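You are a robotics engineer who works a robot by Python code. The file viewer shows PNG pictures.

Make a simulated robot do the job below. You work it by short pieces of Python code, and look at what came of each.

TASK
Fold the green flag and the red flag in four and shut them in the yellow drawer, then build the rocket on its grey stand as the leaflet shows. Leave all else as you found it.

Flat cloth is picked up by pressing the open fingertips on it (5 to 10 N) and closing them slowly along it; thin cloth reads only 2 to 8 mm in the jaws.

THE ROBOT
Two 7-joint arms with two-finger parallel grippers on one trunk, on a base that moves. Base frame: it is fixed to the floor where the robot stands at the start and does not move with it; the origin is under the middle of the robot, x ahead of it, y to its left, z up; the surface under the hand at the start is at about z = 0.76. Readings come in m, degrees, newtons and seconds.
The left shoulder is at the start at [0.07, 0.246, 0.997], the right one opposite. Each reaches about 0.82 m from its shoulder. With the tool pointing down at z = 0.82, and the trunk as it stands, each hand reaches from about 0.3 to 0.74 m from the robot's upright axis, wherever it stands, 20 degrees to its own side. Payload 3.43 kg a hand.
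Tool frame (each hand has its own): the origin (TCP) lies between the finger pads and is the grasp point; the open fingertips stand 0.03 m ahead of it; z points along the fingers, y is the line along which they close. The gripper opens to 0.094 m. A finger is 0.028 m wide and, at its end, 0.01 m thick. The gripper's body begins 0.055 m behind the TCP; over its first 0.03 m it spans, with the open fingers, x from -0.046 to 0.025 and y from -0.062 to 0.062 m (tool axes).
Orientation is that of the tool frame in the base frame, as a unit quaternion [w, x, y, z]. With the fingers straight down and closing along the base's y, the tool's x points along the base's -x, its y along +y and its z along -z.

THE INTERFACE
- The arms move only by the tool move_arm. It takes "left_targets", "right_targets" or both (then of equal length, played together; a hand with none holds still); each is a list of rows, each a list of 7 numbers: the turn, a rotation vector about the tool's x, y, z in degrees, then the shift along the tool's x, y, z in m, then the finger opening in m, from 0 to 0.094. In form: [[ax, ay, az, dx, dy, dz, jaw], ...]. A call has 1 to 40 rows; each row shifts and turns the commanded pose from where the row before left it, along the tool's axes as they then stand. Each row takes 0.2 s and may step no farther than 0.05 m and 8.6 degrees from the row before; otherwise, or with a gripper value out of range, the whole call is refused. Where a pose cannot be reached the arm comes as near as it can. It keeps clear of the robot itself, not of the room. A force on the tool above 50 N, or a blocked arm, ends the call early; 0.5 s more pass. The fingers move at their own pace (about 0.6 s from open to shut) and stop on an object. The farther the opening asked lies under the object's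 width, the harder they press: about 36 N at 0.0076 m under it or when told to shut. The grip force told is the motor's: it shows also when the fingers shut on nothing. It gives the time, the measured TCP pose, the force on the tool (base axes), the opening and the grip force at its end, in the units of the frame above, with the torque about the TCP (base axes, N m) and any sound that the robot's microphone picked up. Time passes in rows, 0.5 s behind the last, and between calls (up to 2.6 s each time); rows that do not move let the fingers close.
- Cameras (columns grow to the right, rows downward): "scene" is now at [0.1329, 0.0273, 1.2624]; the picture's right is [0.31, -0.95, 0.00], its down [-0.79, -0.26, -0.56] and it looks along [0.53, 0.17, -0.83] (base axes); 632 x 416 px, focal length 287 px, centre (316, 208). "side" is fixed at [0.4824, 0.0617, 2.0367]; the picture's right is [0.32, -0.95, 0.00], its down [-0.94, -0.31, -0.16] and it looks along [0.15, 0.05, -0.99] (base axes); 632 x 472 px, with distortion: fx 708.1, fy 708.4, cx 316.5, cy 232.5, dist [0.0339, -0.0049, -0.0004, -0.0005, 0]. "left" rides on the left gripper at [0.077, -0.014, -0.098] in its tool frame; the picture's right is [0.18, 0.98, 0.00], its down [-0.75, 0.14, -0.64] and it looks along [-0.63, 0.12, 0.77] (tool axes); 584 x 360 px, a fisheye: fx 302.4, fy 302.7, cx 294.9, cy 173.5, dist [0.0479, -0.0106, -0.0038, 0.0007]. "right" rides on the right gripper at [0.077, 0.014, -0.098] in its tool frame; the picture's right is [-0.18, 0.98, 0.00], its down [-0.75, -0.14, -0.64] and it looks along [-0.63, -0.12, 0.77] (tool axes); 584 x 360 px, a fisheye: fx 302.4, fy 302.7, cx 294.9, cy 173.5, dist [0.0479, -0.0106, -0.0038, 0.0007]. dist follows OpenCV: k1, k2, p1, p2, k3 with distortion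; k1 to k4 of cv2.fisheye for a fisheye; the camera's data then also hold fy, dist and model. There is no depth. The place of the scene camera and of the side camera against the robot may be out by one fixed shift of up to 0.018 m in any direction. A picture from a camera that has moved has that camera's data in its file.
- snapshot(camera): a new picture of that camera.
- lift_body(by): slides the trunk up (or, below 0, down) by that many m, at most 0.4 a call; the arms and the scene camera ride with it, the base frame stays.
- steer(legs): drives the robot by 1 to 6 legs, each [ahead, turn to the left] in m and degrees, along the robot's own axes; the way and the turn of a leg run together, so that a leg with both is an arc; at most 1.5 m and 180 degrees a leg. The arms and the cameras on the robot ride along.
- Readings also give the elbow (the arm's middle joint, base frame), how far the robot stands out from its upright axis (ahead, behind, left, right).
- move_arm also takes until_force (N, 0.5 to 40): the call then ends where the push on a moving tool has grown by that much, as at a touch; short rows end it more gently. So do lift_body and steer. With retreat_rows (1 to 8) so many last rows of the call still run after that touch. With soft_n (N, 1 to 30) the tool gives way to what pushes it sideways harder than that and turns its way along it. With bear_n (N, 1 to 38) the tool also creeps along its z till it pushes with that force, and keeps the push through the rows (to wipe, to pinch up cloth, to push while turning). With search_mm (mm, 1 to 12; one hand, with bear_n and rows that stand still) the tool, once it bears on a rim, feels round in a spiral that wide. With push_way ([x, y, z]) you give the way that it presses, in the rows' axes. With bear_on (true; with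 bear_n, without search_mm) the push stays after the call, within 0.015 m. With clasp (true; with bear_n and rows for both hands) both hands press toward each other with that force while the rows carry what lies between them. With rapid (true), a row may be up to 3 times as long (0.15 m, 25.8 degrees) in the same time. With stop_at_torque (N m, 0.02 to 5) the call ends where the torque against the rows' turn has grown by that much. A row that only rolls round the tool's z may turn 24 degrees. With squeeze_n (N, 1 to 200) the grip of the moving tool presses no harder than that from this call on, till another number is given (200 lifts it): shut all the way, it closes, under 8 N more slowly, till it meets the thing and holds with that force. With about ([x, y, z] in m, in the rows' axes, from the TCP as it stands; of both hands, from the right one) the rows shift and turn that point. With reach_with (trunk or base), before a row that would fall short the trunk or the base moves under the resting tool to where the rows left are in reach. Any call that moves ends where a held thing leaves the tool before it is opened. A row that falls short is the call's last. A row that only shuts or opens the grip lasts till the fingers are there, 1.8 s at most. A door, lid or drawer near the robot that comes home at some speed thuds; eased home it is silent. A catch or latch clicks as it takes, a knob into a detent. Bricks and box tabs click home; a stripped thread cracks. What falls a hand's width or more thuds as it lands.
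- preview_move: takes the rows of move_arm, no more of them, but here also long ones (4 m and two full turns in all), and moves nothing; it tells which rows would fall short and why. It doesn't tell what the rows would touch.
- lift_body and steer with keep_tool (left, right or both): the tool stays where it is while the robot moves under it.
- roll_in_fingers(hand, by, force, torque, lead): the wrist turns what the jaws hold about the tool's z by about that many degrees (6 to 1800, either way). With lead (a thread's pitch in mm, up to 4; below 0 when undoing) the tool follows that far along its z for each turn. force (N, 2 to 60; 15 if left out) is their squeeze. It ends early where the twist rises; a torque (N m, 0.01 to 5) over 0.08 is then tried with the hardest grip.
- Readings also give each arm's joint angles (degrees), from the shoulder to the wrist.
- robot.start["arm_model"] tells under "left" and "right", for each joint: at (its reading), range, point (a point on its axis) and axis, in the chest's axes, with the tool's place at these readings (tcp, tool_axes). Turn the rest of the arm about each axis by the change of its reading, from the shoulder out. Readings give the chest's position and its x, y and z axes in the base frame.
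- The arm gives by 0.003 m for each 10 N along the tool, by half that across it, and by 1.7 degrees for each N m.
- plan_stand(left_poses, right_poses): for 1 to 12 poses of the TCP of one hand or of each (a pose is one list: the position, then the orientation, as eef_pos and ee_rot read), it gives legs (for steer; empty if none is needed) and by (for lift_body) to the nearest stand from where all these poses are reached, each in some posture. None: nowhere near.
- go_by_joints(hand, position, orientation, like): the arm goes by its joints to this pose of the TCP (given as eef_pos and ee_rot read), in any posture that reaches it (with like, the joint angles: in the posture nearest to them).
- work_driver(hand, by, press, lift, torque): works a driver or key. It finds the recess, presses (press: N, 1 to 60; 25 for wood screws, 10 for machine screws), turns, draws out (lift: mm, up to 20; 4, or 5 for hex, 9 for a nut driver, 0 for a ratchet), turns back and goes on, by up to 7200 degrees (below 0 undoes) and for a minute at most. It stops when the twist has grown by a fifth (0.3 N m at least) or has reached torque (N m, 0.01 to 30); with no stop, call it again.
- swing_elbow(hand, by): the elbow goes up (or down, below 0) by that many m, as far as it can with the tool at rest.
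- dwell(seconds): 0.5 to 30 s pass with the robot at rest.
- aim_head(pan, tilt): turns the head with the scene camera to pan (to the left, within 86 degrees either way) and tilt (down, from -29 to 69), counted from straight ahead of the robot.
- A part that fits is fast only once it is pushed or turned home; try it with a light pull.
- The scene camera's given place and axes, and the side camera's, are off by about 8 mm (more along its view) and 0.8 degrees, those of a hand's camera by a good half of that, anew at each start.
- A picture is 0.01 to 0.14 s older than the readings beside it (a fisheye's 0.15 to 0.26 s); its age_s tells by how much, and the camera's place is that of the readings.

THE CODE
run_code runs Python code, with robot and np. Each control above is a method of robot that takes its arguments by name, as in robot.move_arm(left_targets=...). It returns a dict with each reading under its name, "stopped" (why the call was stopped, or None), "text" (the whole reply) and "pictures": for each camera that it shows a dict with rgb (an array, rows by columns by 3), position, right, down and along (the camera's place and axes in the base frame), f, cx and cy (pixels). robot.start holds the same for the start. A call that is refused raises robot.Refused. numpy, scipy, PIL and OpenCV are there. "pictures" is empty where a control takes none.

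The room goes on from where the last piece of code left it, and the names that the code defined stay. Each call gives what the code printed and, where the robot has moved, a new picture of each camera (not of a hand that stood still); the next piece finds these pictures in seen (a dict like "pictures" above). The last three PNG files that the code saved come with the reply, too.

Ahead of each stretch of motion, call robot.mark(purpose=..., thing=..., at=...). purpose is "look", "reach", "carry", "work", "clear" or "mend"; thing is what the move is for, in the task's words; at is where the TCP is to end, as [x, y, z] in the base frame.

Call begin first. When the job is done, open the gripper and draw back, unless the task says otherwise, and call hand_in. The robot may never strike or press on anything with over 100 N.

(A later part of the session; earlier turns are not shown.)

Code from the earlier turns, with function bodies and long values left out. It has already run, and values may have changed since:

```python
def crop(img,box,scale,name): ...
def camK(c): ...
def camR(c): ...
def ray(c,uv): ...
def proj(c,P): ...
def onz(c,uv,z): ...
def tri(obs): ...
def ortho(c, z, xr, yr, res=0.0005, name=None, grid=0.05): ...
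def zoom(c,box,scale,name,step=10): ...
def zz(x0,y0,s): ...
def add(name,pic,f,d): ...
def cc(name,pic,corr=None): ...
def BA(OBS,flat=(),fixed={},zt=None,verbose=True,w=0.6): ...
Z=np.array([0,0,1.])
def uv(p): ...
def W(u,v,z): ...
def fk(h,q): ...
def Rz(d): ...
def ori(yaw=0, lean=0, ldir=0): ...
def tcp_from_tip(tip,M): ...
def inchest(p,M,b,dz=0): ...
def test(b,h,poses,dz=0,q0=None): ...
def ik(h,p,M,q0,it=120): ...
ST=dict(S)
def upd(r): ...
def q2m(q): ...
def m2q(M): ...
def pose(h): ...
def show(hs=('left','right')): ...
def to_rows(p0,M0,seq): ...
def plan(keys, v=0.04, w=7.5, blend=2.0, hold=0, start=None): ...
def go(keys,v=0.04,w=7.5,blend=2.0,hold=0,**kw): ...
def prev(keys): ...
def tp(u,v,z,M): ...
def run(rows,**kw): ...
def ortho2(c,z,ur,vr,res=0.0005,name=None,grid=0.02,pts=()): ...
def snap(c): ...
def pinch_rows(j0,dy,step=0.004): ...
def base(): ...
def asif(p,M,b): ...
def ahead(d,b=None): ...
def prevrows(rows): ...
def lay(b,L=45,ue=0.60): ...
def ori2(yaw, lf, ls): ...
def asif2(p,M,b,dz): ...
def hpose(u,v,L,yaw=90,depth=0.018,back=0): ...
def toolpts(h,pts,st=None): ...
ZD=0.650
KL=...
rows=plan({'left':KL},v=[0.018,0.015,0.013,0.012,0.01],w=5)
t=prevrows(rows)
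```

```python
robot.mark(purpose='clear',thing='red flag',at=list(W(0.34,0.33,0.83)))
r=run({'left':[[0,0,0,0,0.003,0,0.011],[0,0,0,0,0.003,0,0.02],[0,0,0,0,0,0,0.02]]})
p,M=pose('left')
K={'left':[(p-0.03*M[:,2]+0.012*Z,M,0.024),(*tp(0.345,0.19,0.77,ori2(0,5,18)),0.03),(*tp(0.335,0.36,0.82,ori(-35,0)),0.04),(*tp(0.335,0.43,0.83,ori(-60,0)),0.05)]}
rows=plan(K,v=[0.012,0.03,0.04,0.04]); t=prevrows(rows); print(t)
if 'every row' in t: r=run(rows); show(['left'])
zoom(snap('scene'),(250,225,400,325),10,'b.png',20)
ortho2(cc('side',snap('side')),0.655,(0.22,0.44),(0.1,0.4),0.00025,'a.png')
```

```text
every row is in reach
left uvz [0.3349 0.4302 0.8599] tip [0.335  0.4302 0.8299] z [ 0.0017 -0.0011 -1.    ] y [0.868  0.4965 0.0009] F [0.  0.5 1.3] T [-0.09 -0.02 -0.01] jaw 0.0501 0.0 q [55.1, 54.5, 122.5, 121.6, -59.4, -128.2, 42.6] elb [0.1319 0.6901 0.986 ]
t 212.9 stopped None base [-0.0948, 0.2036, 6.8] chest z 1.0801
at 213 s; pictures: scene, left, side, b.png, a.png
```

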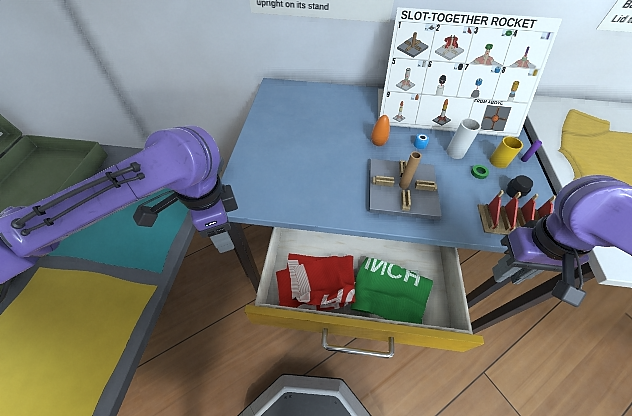

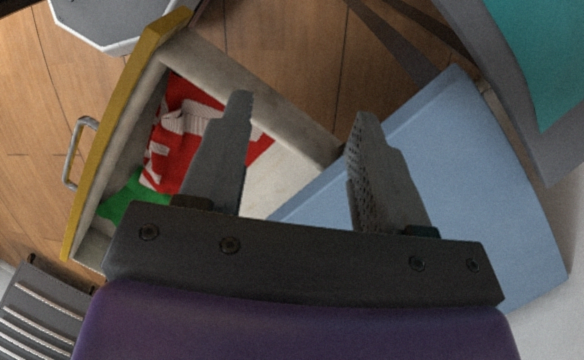

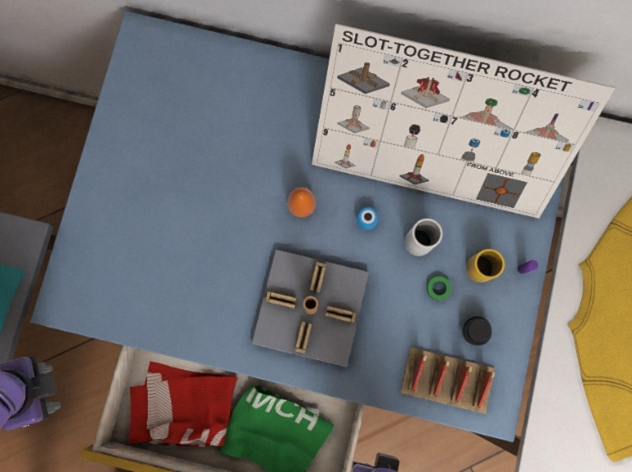

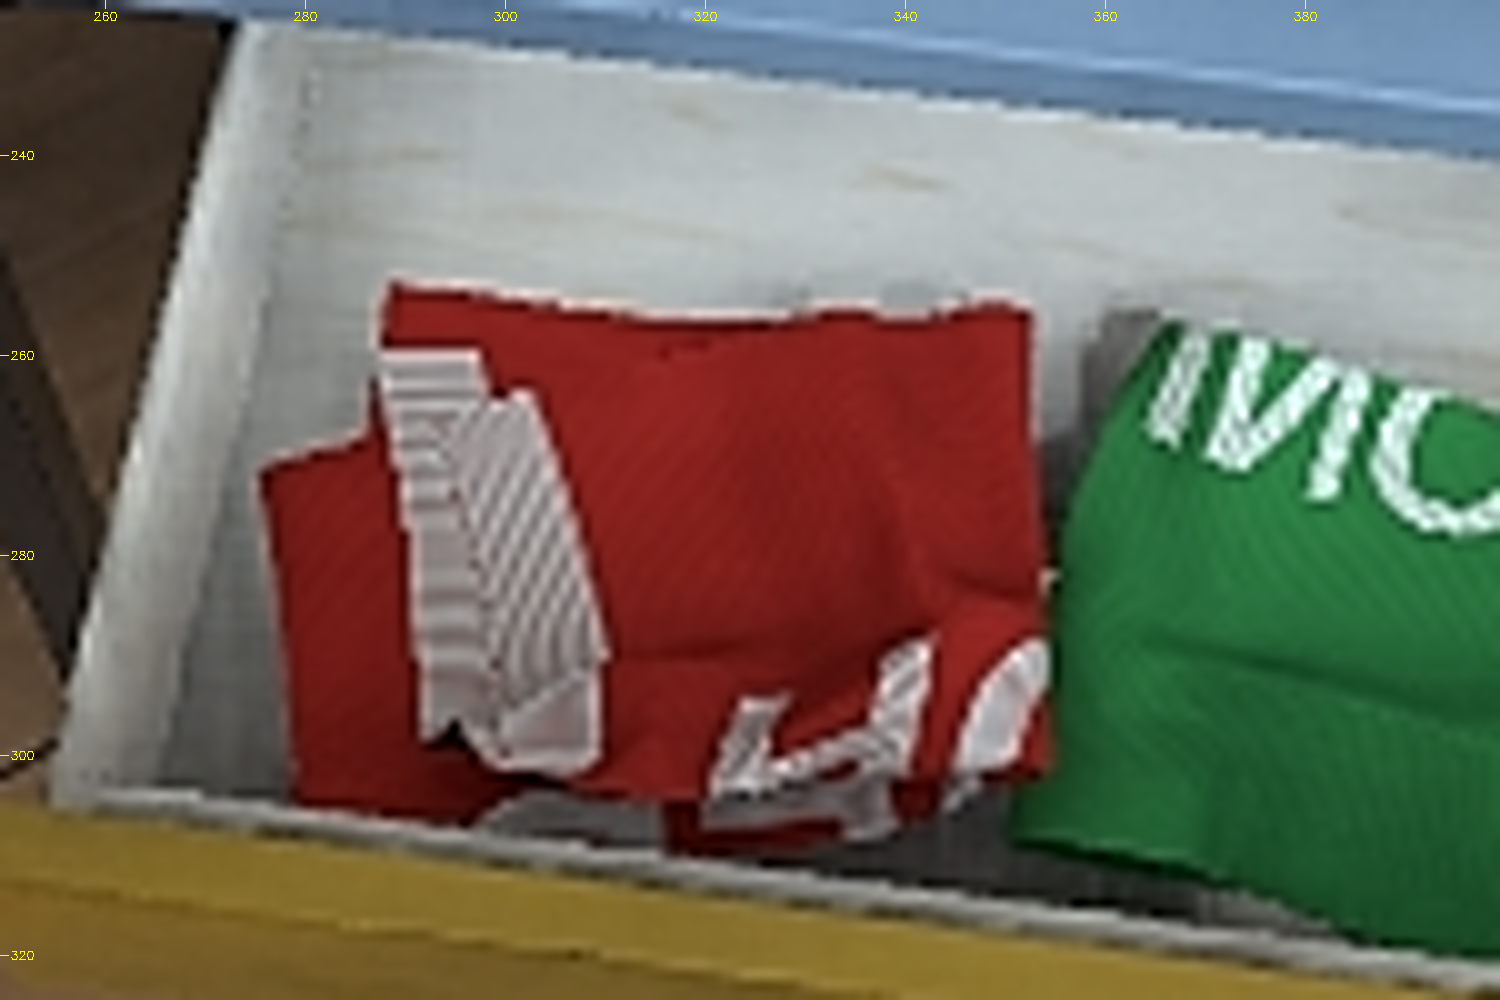

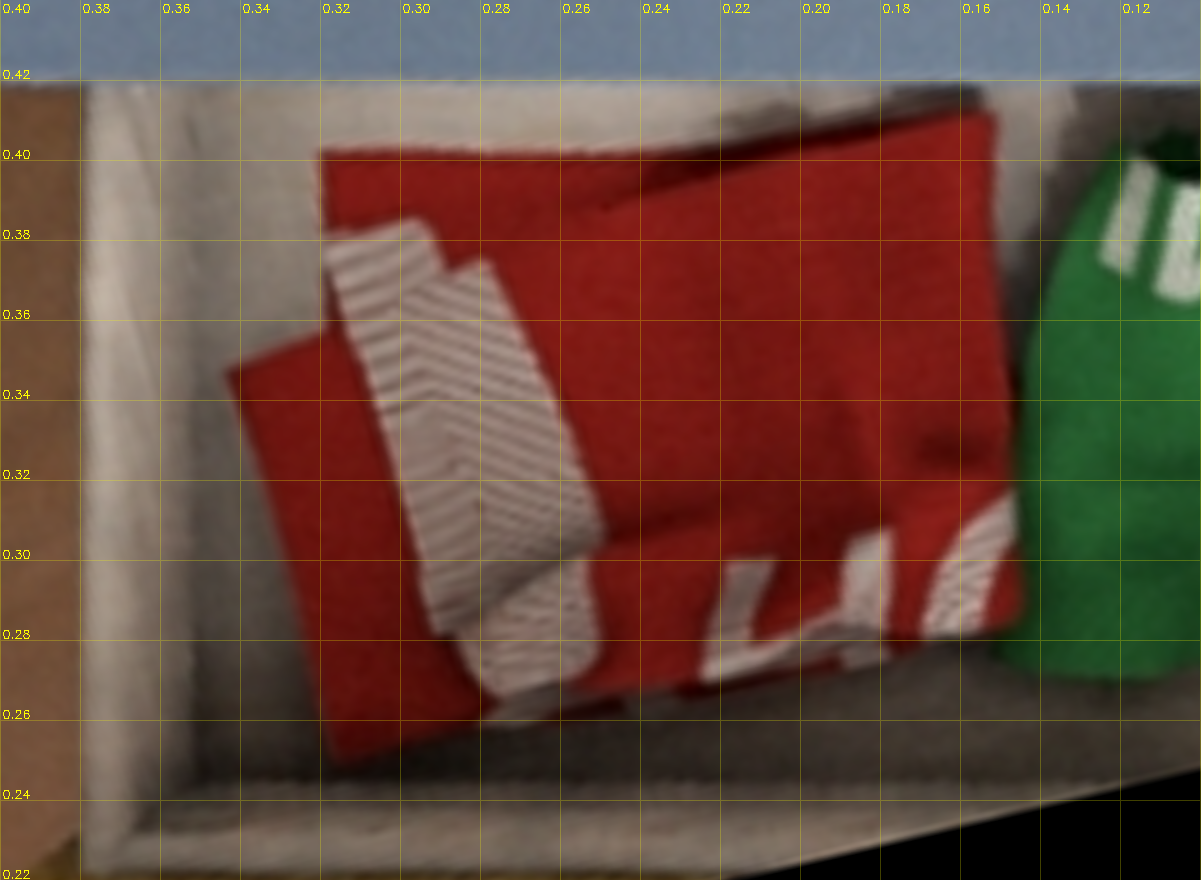

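```python
b=ahead(-0.045); A=lambda ks:[asif(*k,b) for k in ks]
K={'right':A([tp(0.23,0.0,0.80,ori(50,0)),tp(0.192,0.105,0.755,ori(88,3)),hpose(0.186,0.105,4,back=0.04),hpose(0.186,0.105,6),hpose(0.145,0.105,5),hpose(0.30,0.105,24),hpose(0.395,0.105,35),hpose(0.395,0.105,35,back=0.06)])}
print(prev(K))
K={'left':A([tp(0.32,0.36,0.78,ori(-95,0)),tp(0.325,0.327,0.70,ori(-103,0)),tp(0.325,0.327,0.65,ori(-103,0)),tp(0.345,0.322,0.65,ori(-103,0))])}
print(prev(K))
```

```text
every row is in reach
every row is in reach
at 213 s; pictures: scene, side
```

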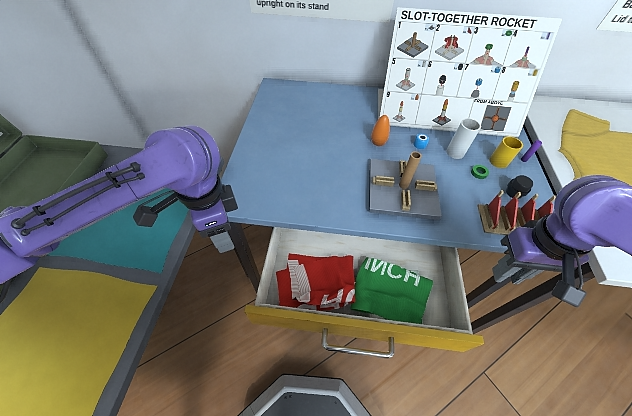

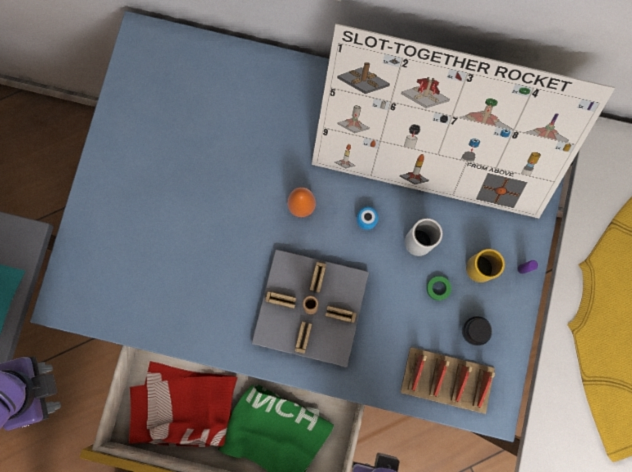

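```python
robot.mark(purpose='reach',thing='yellow drawer',at=list(hpose(0.186,0.105,6)[0]))
upd(robot.steer(legs=[[-0.045,0]]))
K={'right':[(*tp(0.225,0.0,0.80,ori(55,0)),0.026),(*tp(0.183,0.105,0.755,ori(90,3)),0.026),(*hpose(0.185,0.105,5,back=0.035),0.026)]}
rows=plan(K,v=[0.04,0.035,0.02],w=8); t=prevrows(rows); print(t)
if 'every row' in t:
    r=run(rows); show(['right'])
    c=cc('right',snap('right')); im=c['rgb'].copy()
    for v in np.linspace(0.07,0.2,14):
        q=proj(c,W(0.185,v,0.682))[0]; im[int(round(q[1])),int(round(q[0]))]=(255,0,0)
    zoom(im,(200,10,380,230),4,'a.png')
```

```text
every row is in reach
right uvz [0.1814 0.1051 0.7289] tip [0.184 0.105 0.699] z [ 0.0862 -0.0017 -0.9963] y [-0.9963 -0.0018 -0.0862] F [ 0.1 -0.   0.3] T [0.   0.03 0.  ] jaw 0.0264 0.0 q [93.0, 40.2, 53.4, 135.1, -97.9, -77.8, 36.7] elb [ 0.2033 -0.1907  1.073 ]
t 218.6 stopped None base [-0.1392, 0.1955, 6.8] chest z 1.0782
at 219 s; pictures: scene, right, left, side, a.png
```

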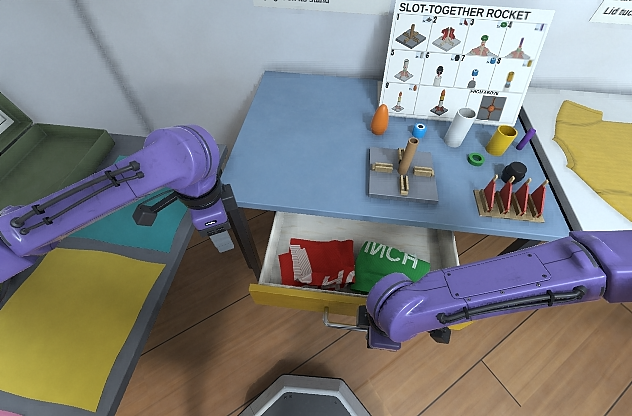

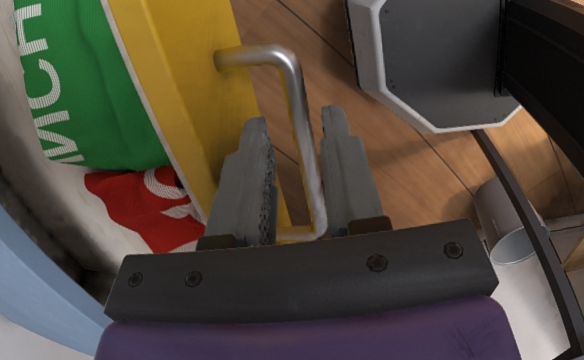

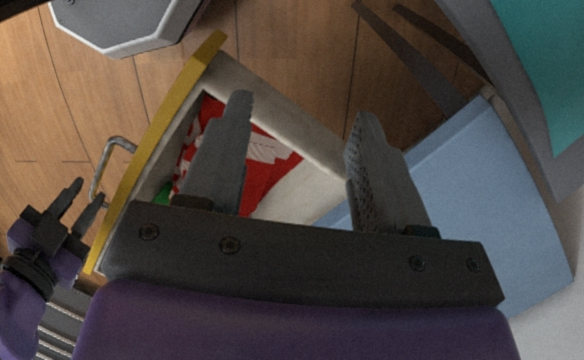

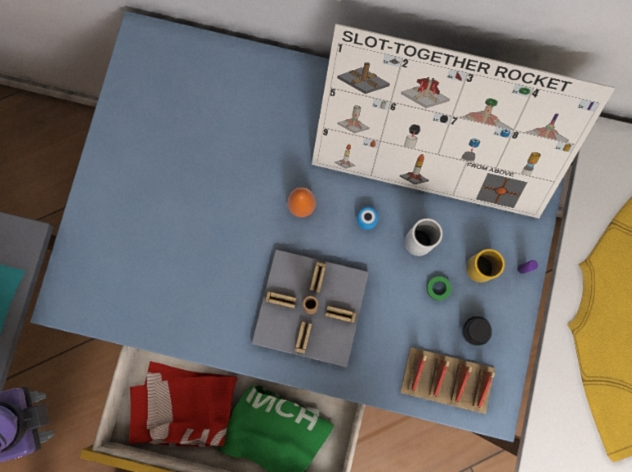

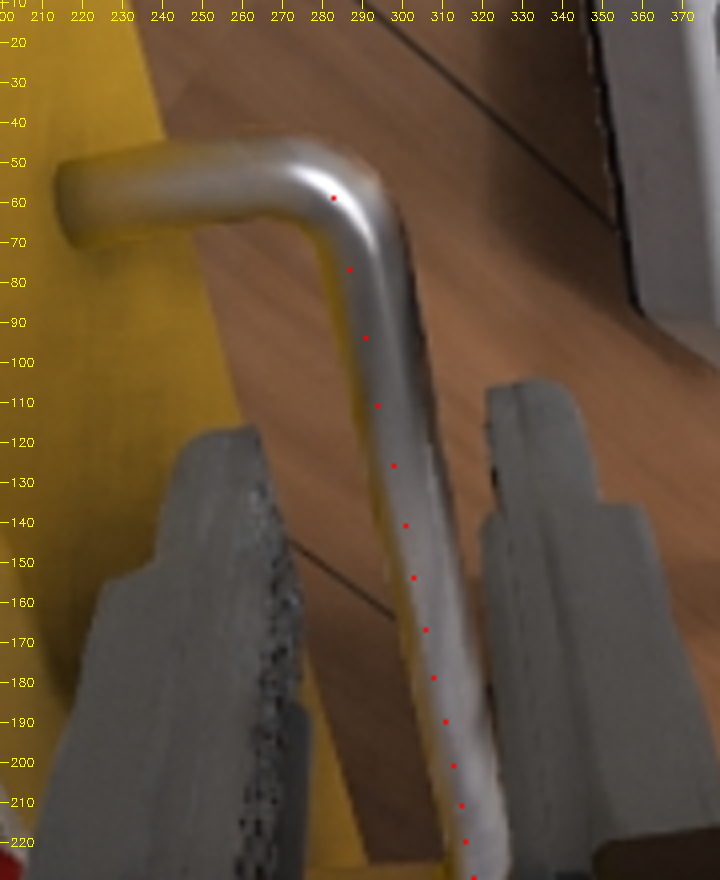

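```python
r=go({'right':[(*hpose(0.1845,0.105,6),0.026)]},v=0.015)
robot.mark(purpose='work',thing='yellow drawer',at=list(hpose(0.143,0.105,6)[0]))
r=run({'right':[[0,0,0,0,0,0,0.0]]},squeeze_n=15); show(['right'])
r=go({'right':[(*hpose(0.1425,0.105,6),0)]},v=0.01,until_force=15); show(['right'])
robot.mark(purpose='mend',thing='red flag',at=list(W(0.325,0.322,0.68)))
K={'left':[(*tp(0.315,0.335,0.775,ori(-100,0)),0.053),(*tp(0.322,0.320,0.735,ori(-107,0)),0.053)]}
rows=plan(K,v=[0.035,0.02]); t=prevrows(rows); print(t)
if 'every row' in t: r=run(rows); show(['left'])
ortho2(cc('side',snap('side')),0.652,(0.2,0.42),(0.14,0.42),0.00025,'a.png')
ortho2(cc('left',snap('left')),0.72,(0.2,0.42),(0.26,0.42),0.00025,'b.png')
ortho2(cc('scene',snap('scene')),0.652,(0.2,0.42),(0.14,0.42),0.00025,'c.png')
```

```text
>> left_mean force: [-0.67, 0.24, 1.35] | right_mean force: [0.76, -0.2, 0.4]
right uvz [0.1838 0.1051 0.6937] tip [0.1868 0.105  0.6639] z [ 0.1031 -0.0021 -0.9947] y [-0.9947 -0.0062 -0.1031] F [ 2.6 -0.3  0.8] T [ 0.03 -0.04  0.4 ] jaw 0.012 13.4 q [88.6, 37.8, 51.0, 130.9, -105.0, -74.8, 37.4] elb [ 0.2081 -0.181   1.054 ]
t 221.4 stopped None base [-0.1392, 0.1955, 6.8] chest z 1.0782
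right uvz [0.1428 0.1049 0.6938] tip [0.1461 0.105  0.664 ] z [ 0.1103  0.0019 -0.9939] y [-0.9939 -0.0059 -0.1103] F [ 5.  -0.5  0.8] T [-0.11 -0.02  0.27] jaw 0.012 13.6 q [86.0, 37.0, 49.3, 136.3, -110.2, -79.0, 46.5] elb [ 0.2083 -0.178   1.043 ]
t 223.8 stopped None base [-0.1392, 0.1955, 6.8] chest z 1.0792
every row is in reach
left uvz [0.3219 0.3204 0.7646] tip [0.3219 0.3205 0.7346] z [-0.0006  0.0044 -1.    ] y [ 0.9566 -0.2914 -0.0019] F [-0.2  0.3  1.5] T [-0.06 -0.03  0.  ] jaw 0.0531 0.0 q [44.4, 29.1, 120.7, 104.6, -81.1, -128.7, -3.2] elb [0.1251 0.5863 0.9   ]
t 226.2 stopped None base [-0.1392, 0.1955, 6.8] chest z 1.0792
at 226 s; pictures: scene, right, left, side, a.png, b.png, c.png
```

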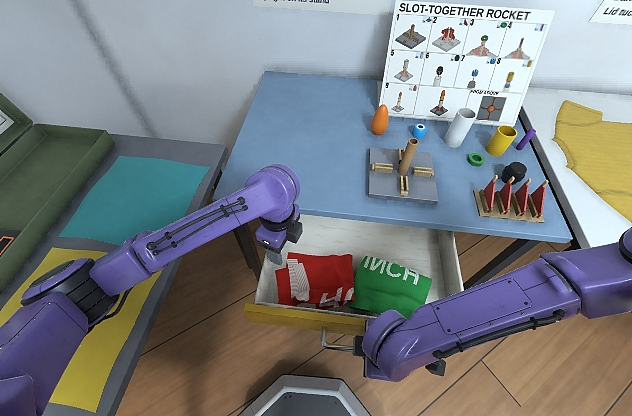

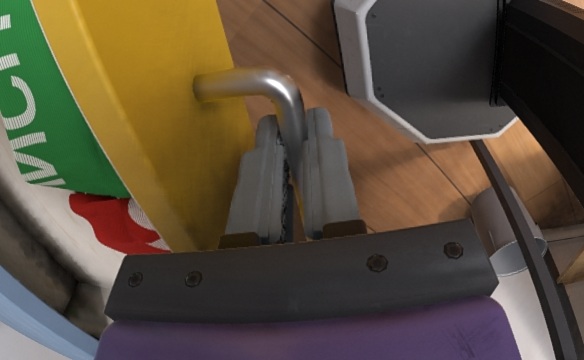

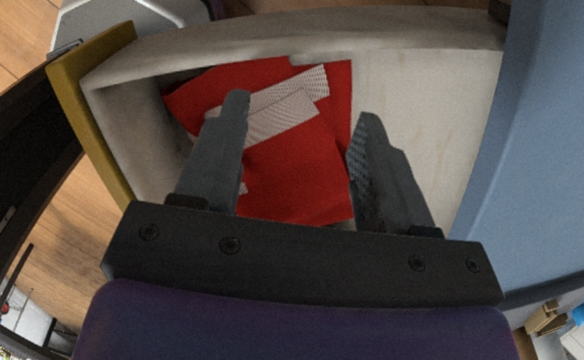

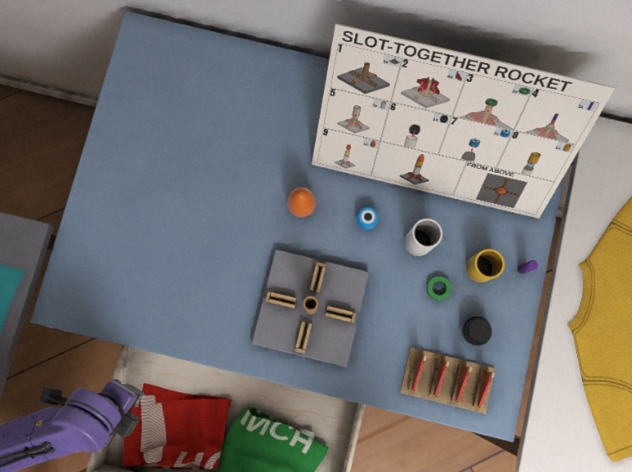

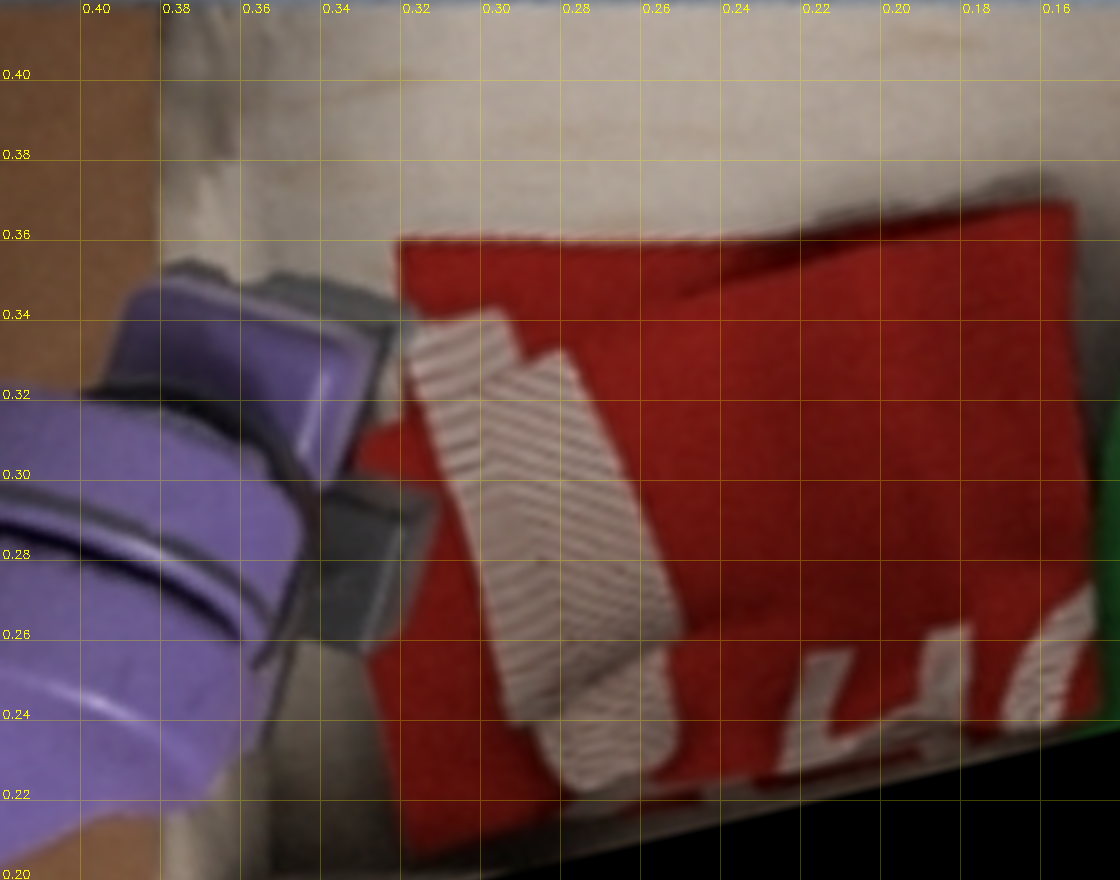

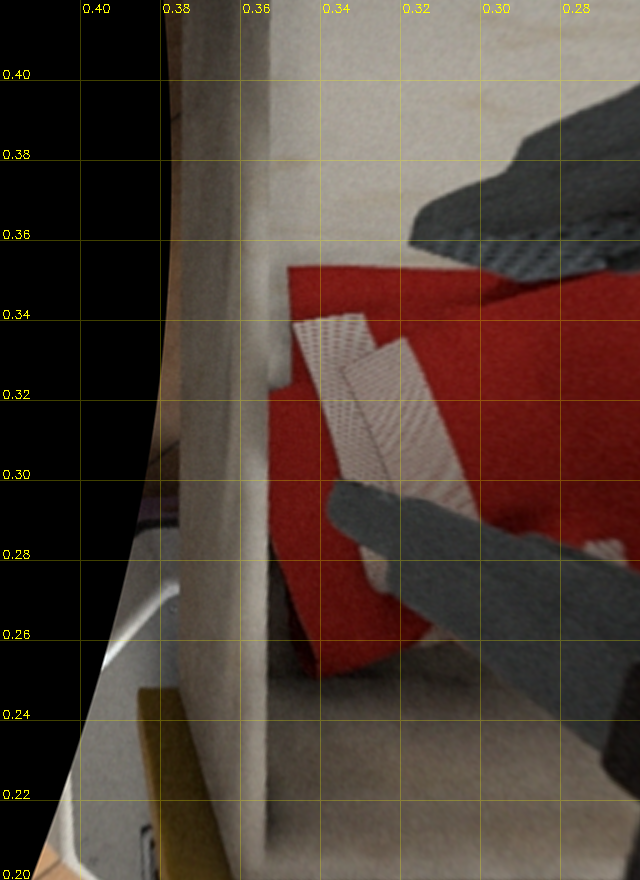

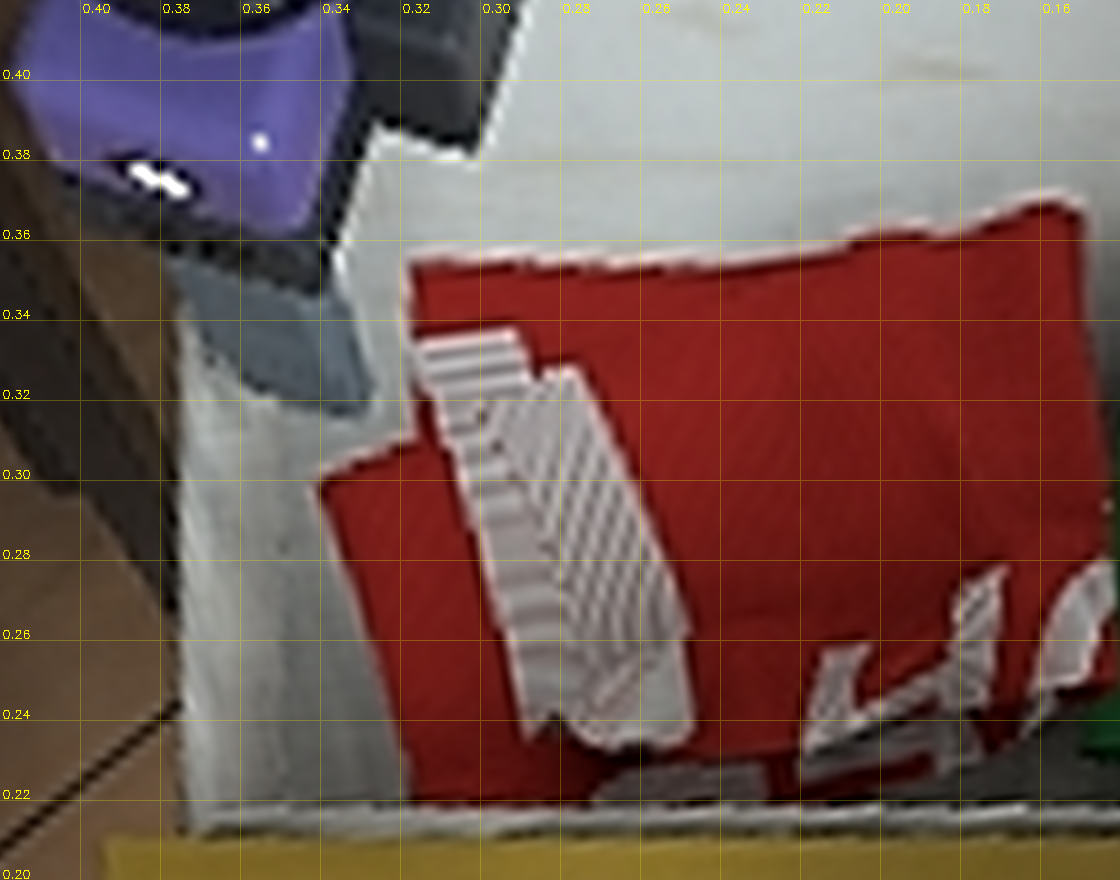

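```python
M=ori(-107,0)
r=go({'left':[(*tp(0.3238,0.3222,0.70,M),0.053),(*tp(0.3238,0.3222,ZD+0.006,M),0.053)]},v=[0.015,0.01]); show(['left'])
if not r['bad'] and np.linalg.norm(ST['left_wrist_force'])<5:
    js=np.arange(0.049,0.016,-0.004)
    rows=[[0,0,0,0,0,0,0.053]]*7+[[0,0,0,0,0.0012,0,float(j)] for j in js]+[[0,0,0,0,0,0,float(js[-1])]]
    r=run({'left':rows},bear_n=5); show(['left'])
ortho2(cc('side',snap('side')),0.652,(0.2,0.42),(0.14,0.42),0.00025,'a.png')
zoom(snap('scene'),(250,225,400,325),10,'b.png',20)
```

```text
left uvz [0.3241 0.3215 0.6863] tip [0.3242 0.3214 0.6563] z [ 0.0023 -0.0033 -1.    ] y [ 0.9553 -0.2956  0.0031] F [-0.4 -0.3  1. ] T [ 0.03 -0.05  0.01] jaw 0.0531 0.0 q [36.5, 26.7, 120.8, 96.9, -97.2, -115.6, -16.5] elb [0.1011 0.5741 0.871 ]
t 228.5 stopped None base [-0.1392, 0.1955, 6.8] chest z 1.0794
left uvz [0.3341 0.3179 0.6787] tip [0.3339 0.3177 0.6487] z [-0.0055 -0.0062 -1.    ] y [ 0.9553 -0.2956 -0.0034] F [-0.8  0.5  4.2] T [-0.06  0.09 -0.03] jaw 0.0162 0.3 q [37.6, 25.0, 120.1, 93.0, -97.9, -113.8, -18.7] elb [0.1076 0.5666 0.872 ]
t 232.2 stopped None base [-0.1392, 0.1955, 6.8] chest z 1.0794
at 232 s; pictures: scene, left, side, a.png, b.png
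```

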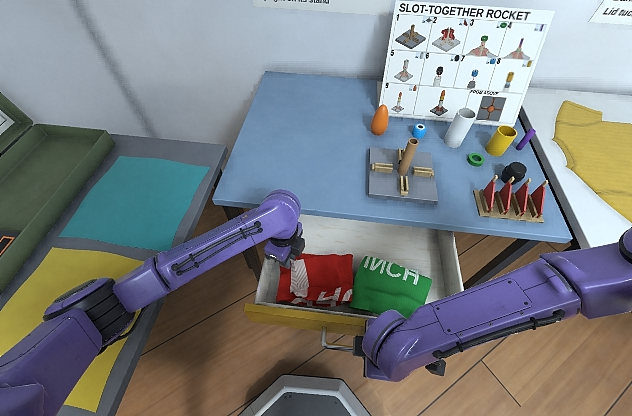

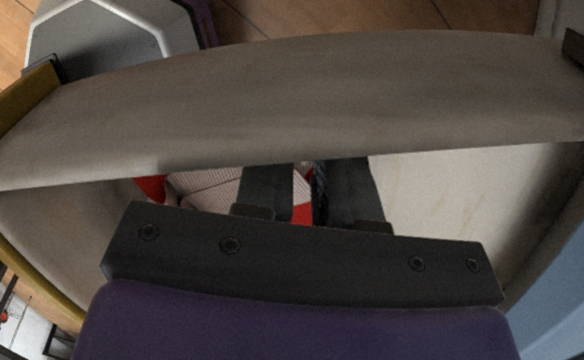

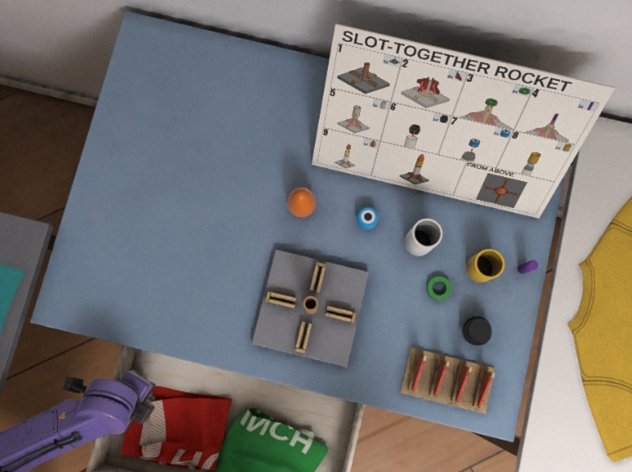

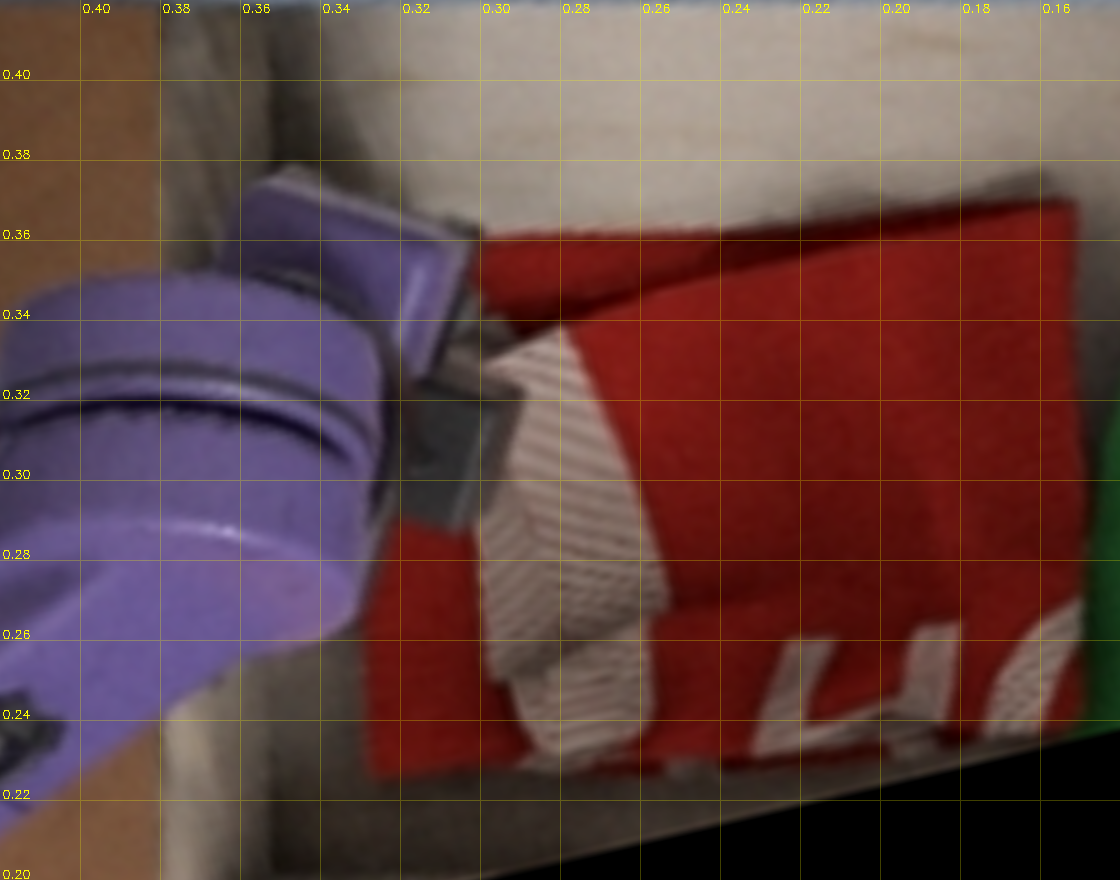

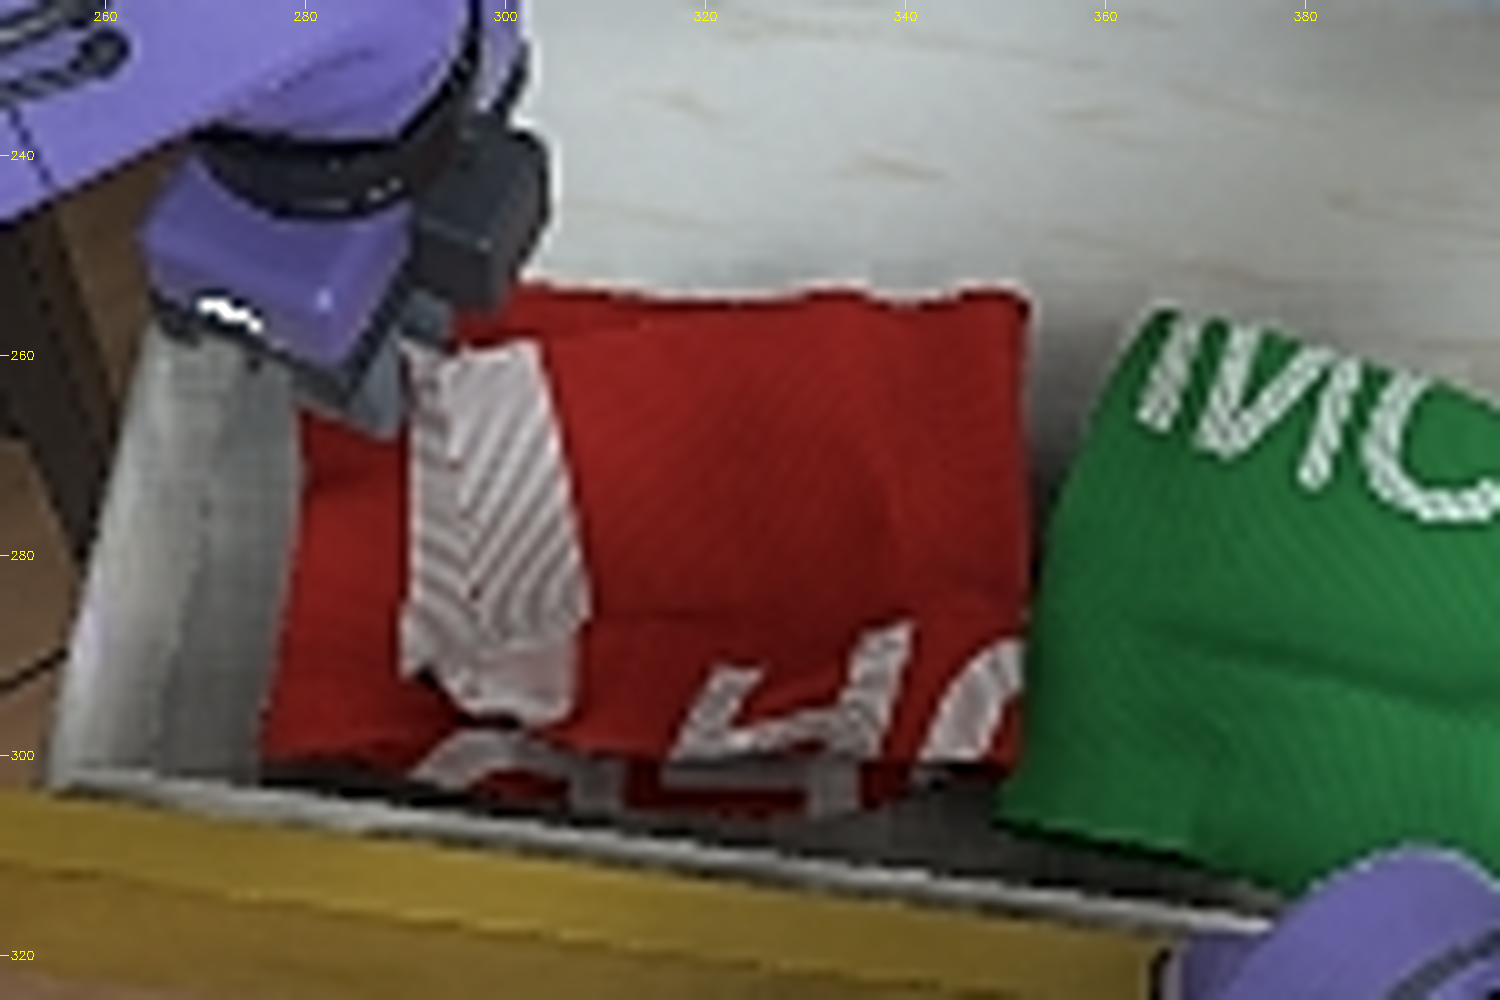

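```python
robot.mark(purpose='clear',thing='red flag',at=list(W(0.33,0.45,0.93)))
M=ori(-107,0)
K={'left':[(*tp(0.334,0.318,0.665,M),0.017),(*tp(0.332,0.32,0.76,M),0.024),(*tp(0.32,0.46,0.90,ori(-50,0)),0.04)]}
rows=plan(K,v=[0.008,0.025,0.04],blend=1.5); t=prevrows(rows); print(t)
if 'every row' in t: r=run(rows); show(['left'])
ortho2(cc('side',snap('side')),0.652,(0.2,0.42),(0.1,0.40),0.00025,'a.png')
zoom(snap('scene'),(250,225,450,325),8,'b.png',20)
```

```text
every row is in reach
left uvz [0.3183 0.4596 0.9292] tip [0.3186 0.4597 0.8992] z [ 0.0099  0.0017 -0.9999] y [0.7668 0.6418 0.0086] F [ 0.4 -0.1  0.6] T [-0.01  0.04 -0.02] jaw 0.039 0.0 q [70.4, 57.5, 118.8, 115.8, -46.0, -132.7, 50.9] elb [0.0943 0.6969 1.034 ]
t 235.8 stopped None base [-0.1392, 0.1955, 6.8] chest z 1.0796
at 236 s; pictures: scene, left, side, a.png, b.png
```

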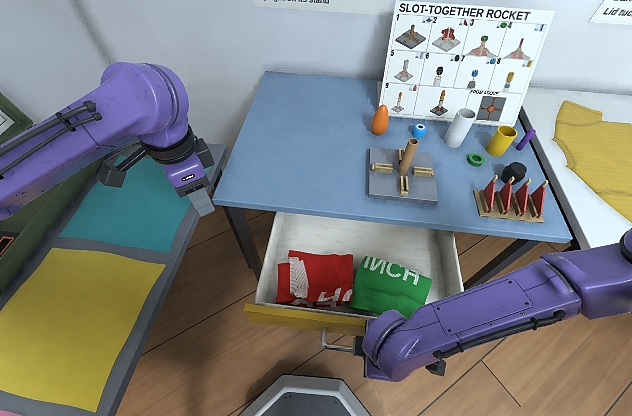

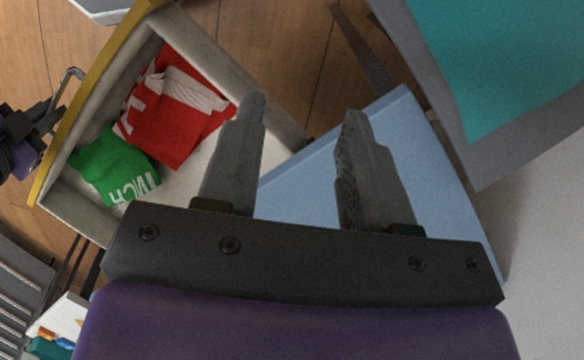

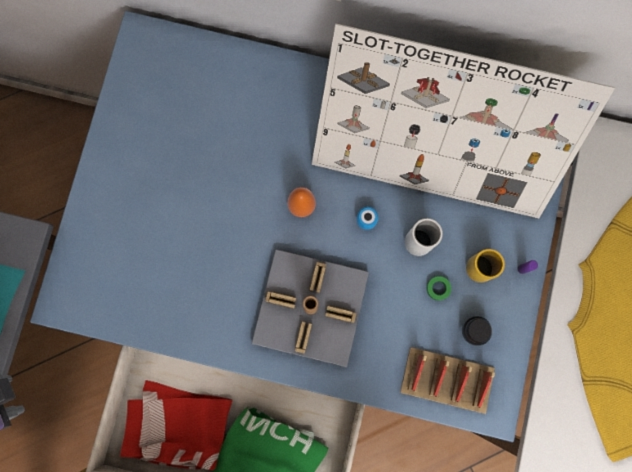

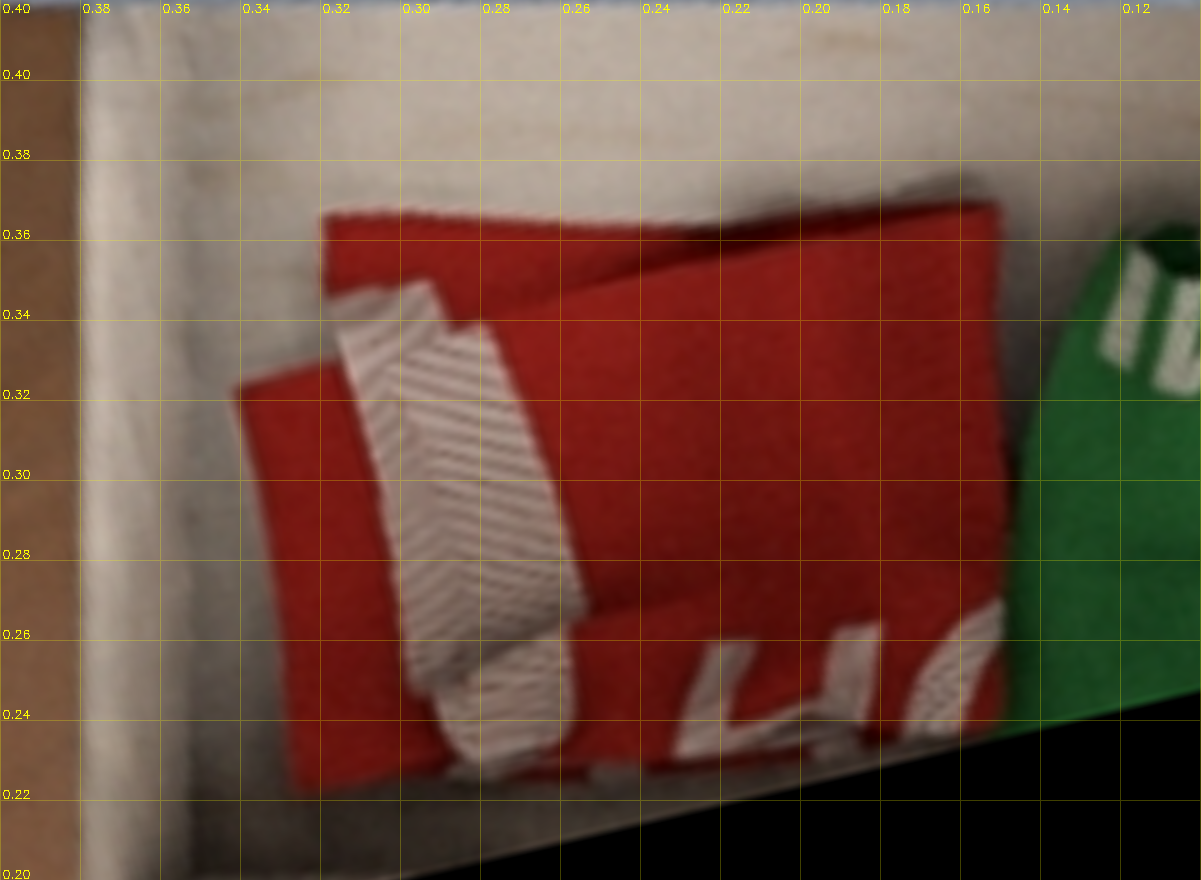

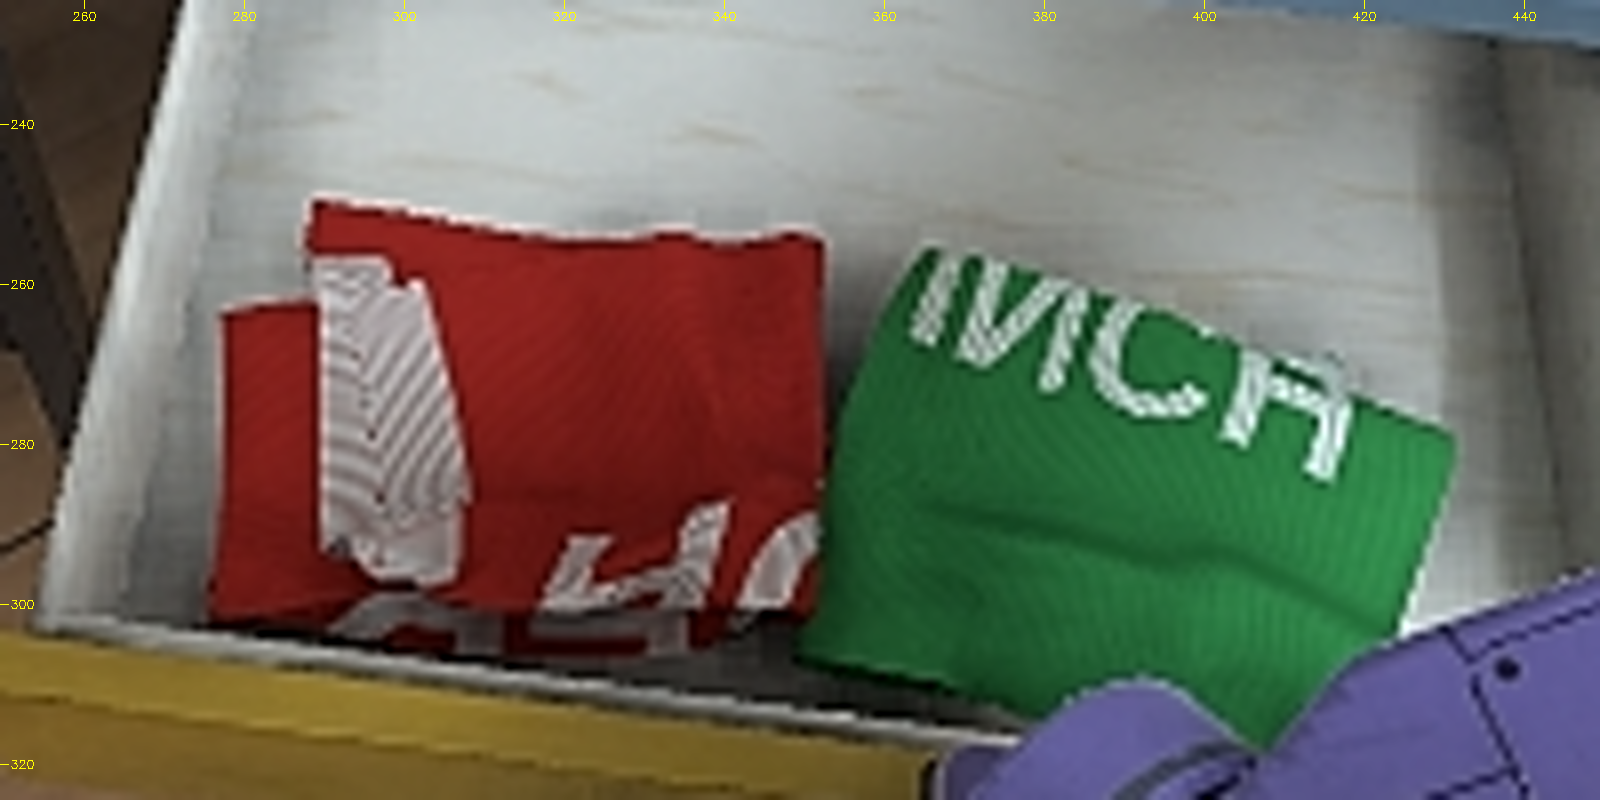

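```python
robot.mark(purpose='mend',thing='red flag',at=list(W(0.349,0.33,0.68)))
M=ori(-101,0)
K={'left':[(*tp(0.334,0.345,0.79,ori(-95,0)),0.042),(*tp(0.3345,0.3298,0.745,M),0.042),(*tp(0.3345,0.3298,0.728,M),0.042)]}
r=go(K,v=[0.04,0.02,0.015]); show(['left'])
r=go({'left':[(*tp(0.3345,0.3298,0.660,M),0.042)]},v=0.006,until_force=5); show(['left'])
if not r['bad']:
    js=np.arange(0.038,0.0125,-0.004)
    rows=[[0,0,0,0,0,0,0.042]]*9+[[0,0,0,0.0007,0.002,0,float(j)] for j in js]+[[0,0,0,0,0,0,float(js[-1])]]
    r=run({'left':rows},bear_n=5); show(['left'])
ortho2(cc('side',snap('side')),0.652,(0.2,0.42),(0.14,0.42),0.00025,'a.png')
```

```text
left uvz [0.3343 0.3299 0.7578] tip [0.334  0.3299 0.7278] z [-0.0068  0.0023 -1.    ] y [ 0.9829 -0.184  -0.0071] F [-0.4 -0.4  0.3] T [ 0.01 -0.07  0.02] jaw 0.042 0.1 q [44.2, 29.0, 121.9, 101.8, -82.2, -127.3, -0.7] elb [0.1241 0.5864 0.899 ]
t 238.6 stopped None base [-0.1392, 0.1955, 6.8] chest z 1.0789
left uvz [0.3343 0.33   0.6906] tip [0.3343 0.3298 0.6606] z [ 0.0008 -0.0044 -1.    ] y [ 0.981  -0.1938  0.0017] F [-0.2  0.   1.3] T [-0.   -0.03  0.01] jaw 0.042 0.1 q [37.8, 27.3, 121.2, 95.7, -95.9, -115.4, -12.1] elb [0.1053 0.5767 0.876 ]
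t 242.2 stopped None base [-0.1392, 0.1955, 6.8] chest z 1.079
left uvz [0.349  0.3321 0.6794] tip [0.349  0.332  0.6494] z [ 0.0024 -0.0032 -1.    ] y [ 0.981  -0.1938  0.003 ] F [-0.3 -0.3  1.1] T [-0.01 -0.05 -0.01] jaw 0.0144 0.0 q [38.9, 25.9, 120.6, 91.0, -97.7, -112.3, -15.7] elb [0.1109 0.5713 0.877 ]
t 245.9 stopped None base [-0.1392, 0.1955, 6.8] chest z 1.079
at 246 s; pictures: scene, left, side, a.png
```

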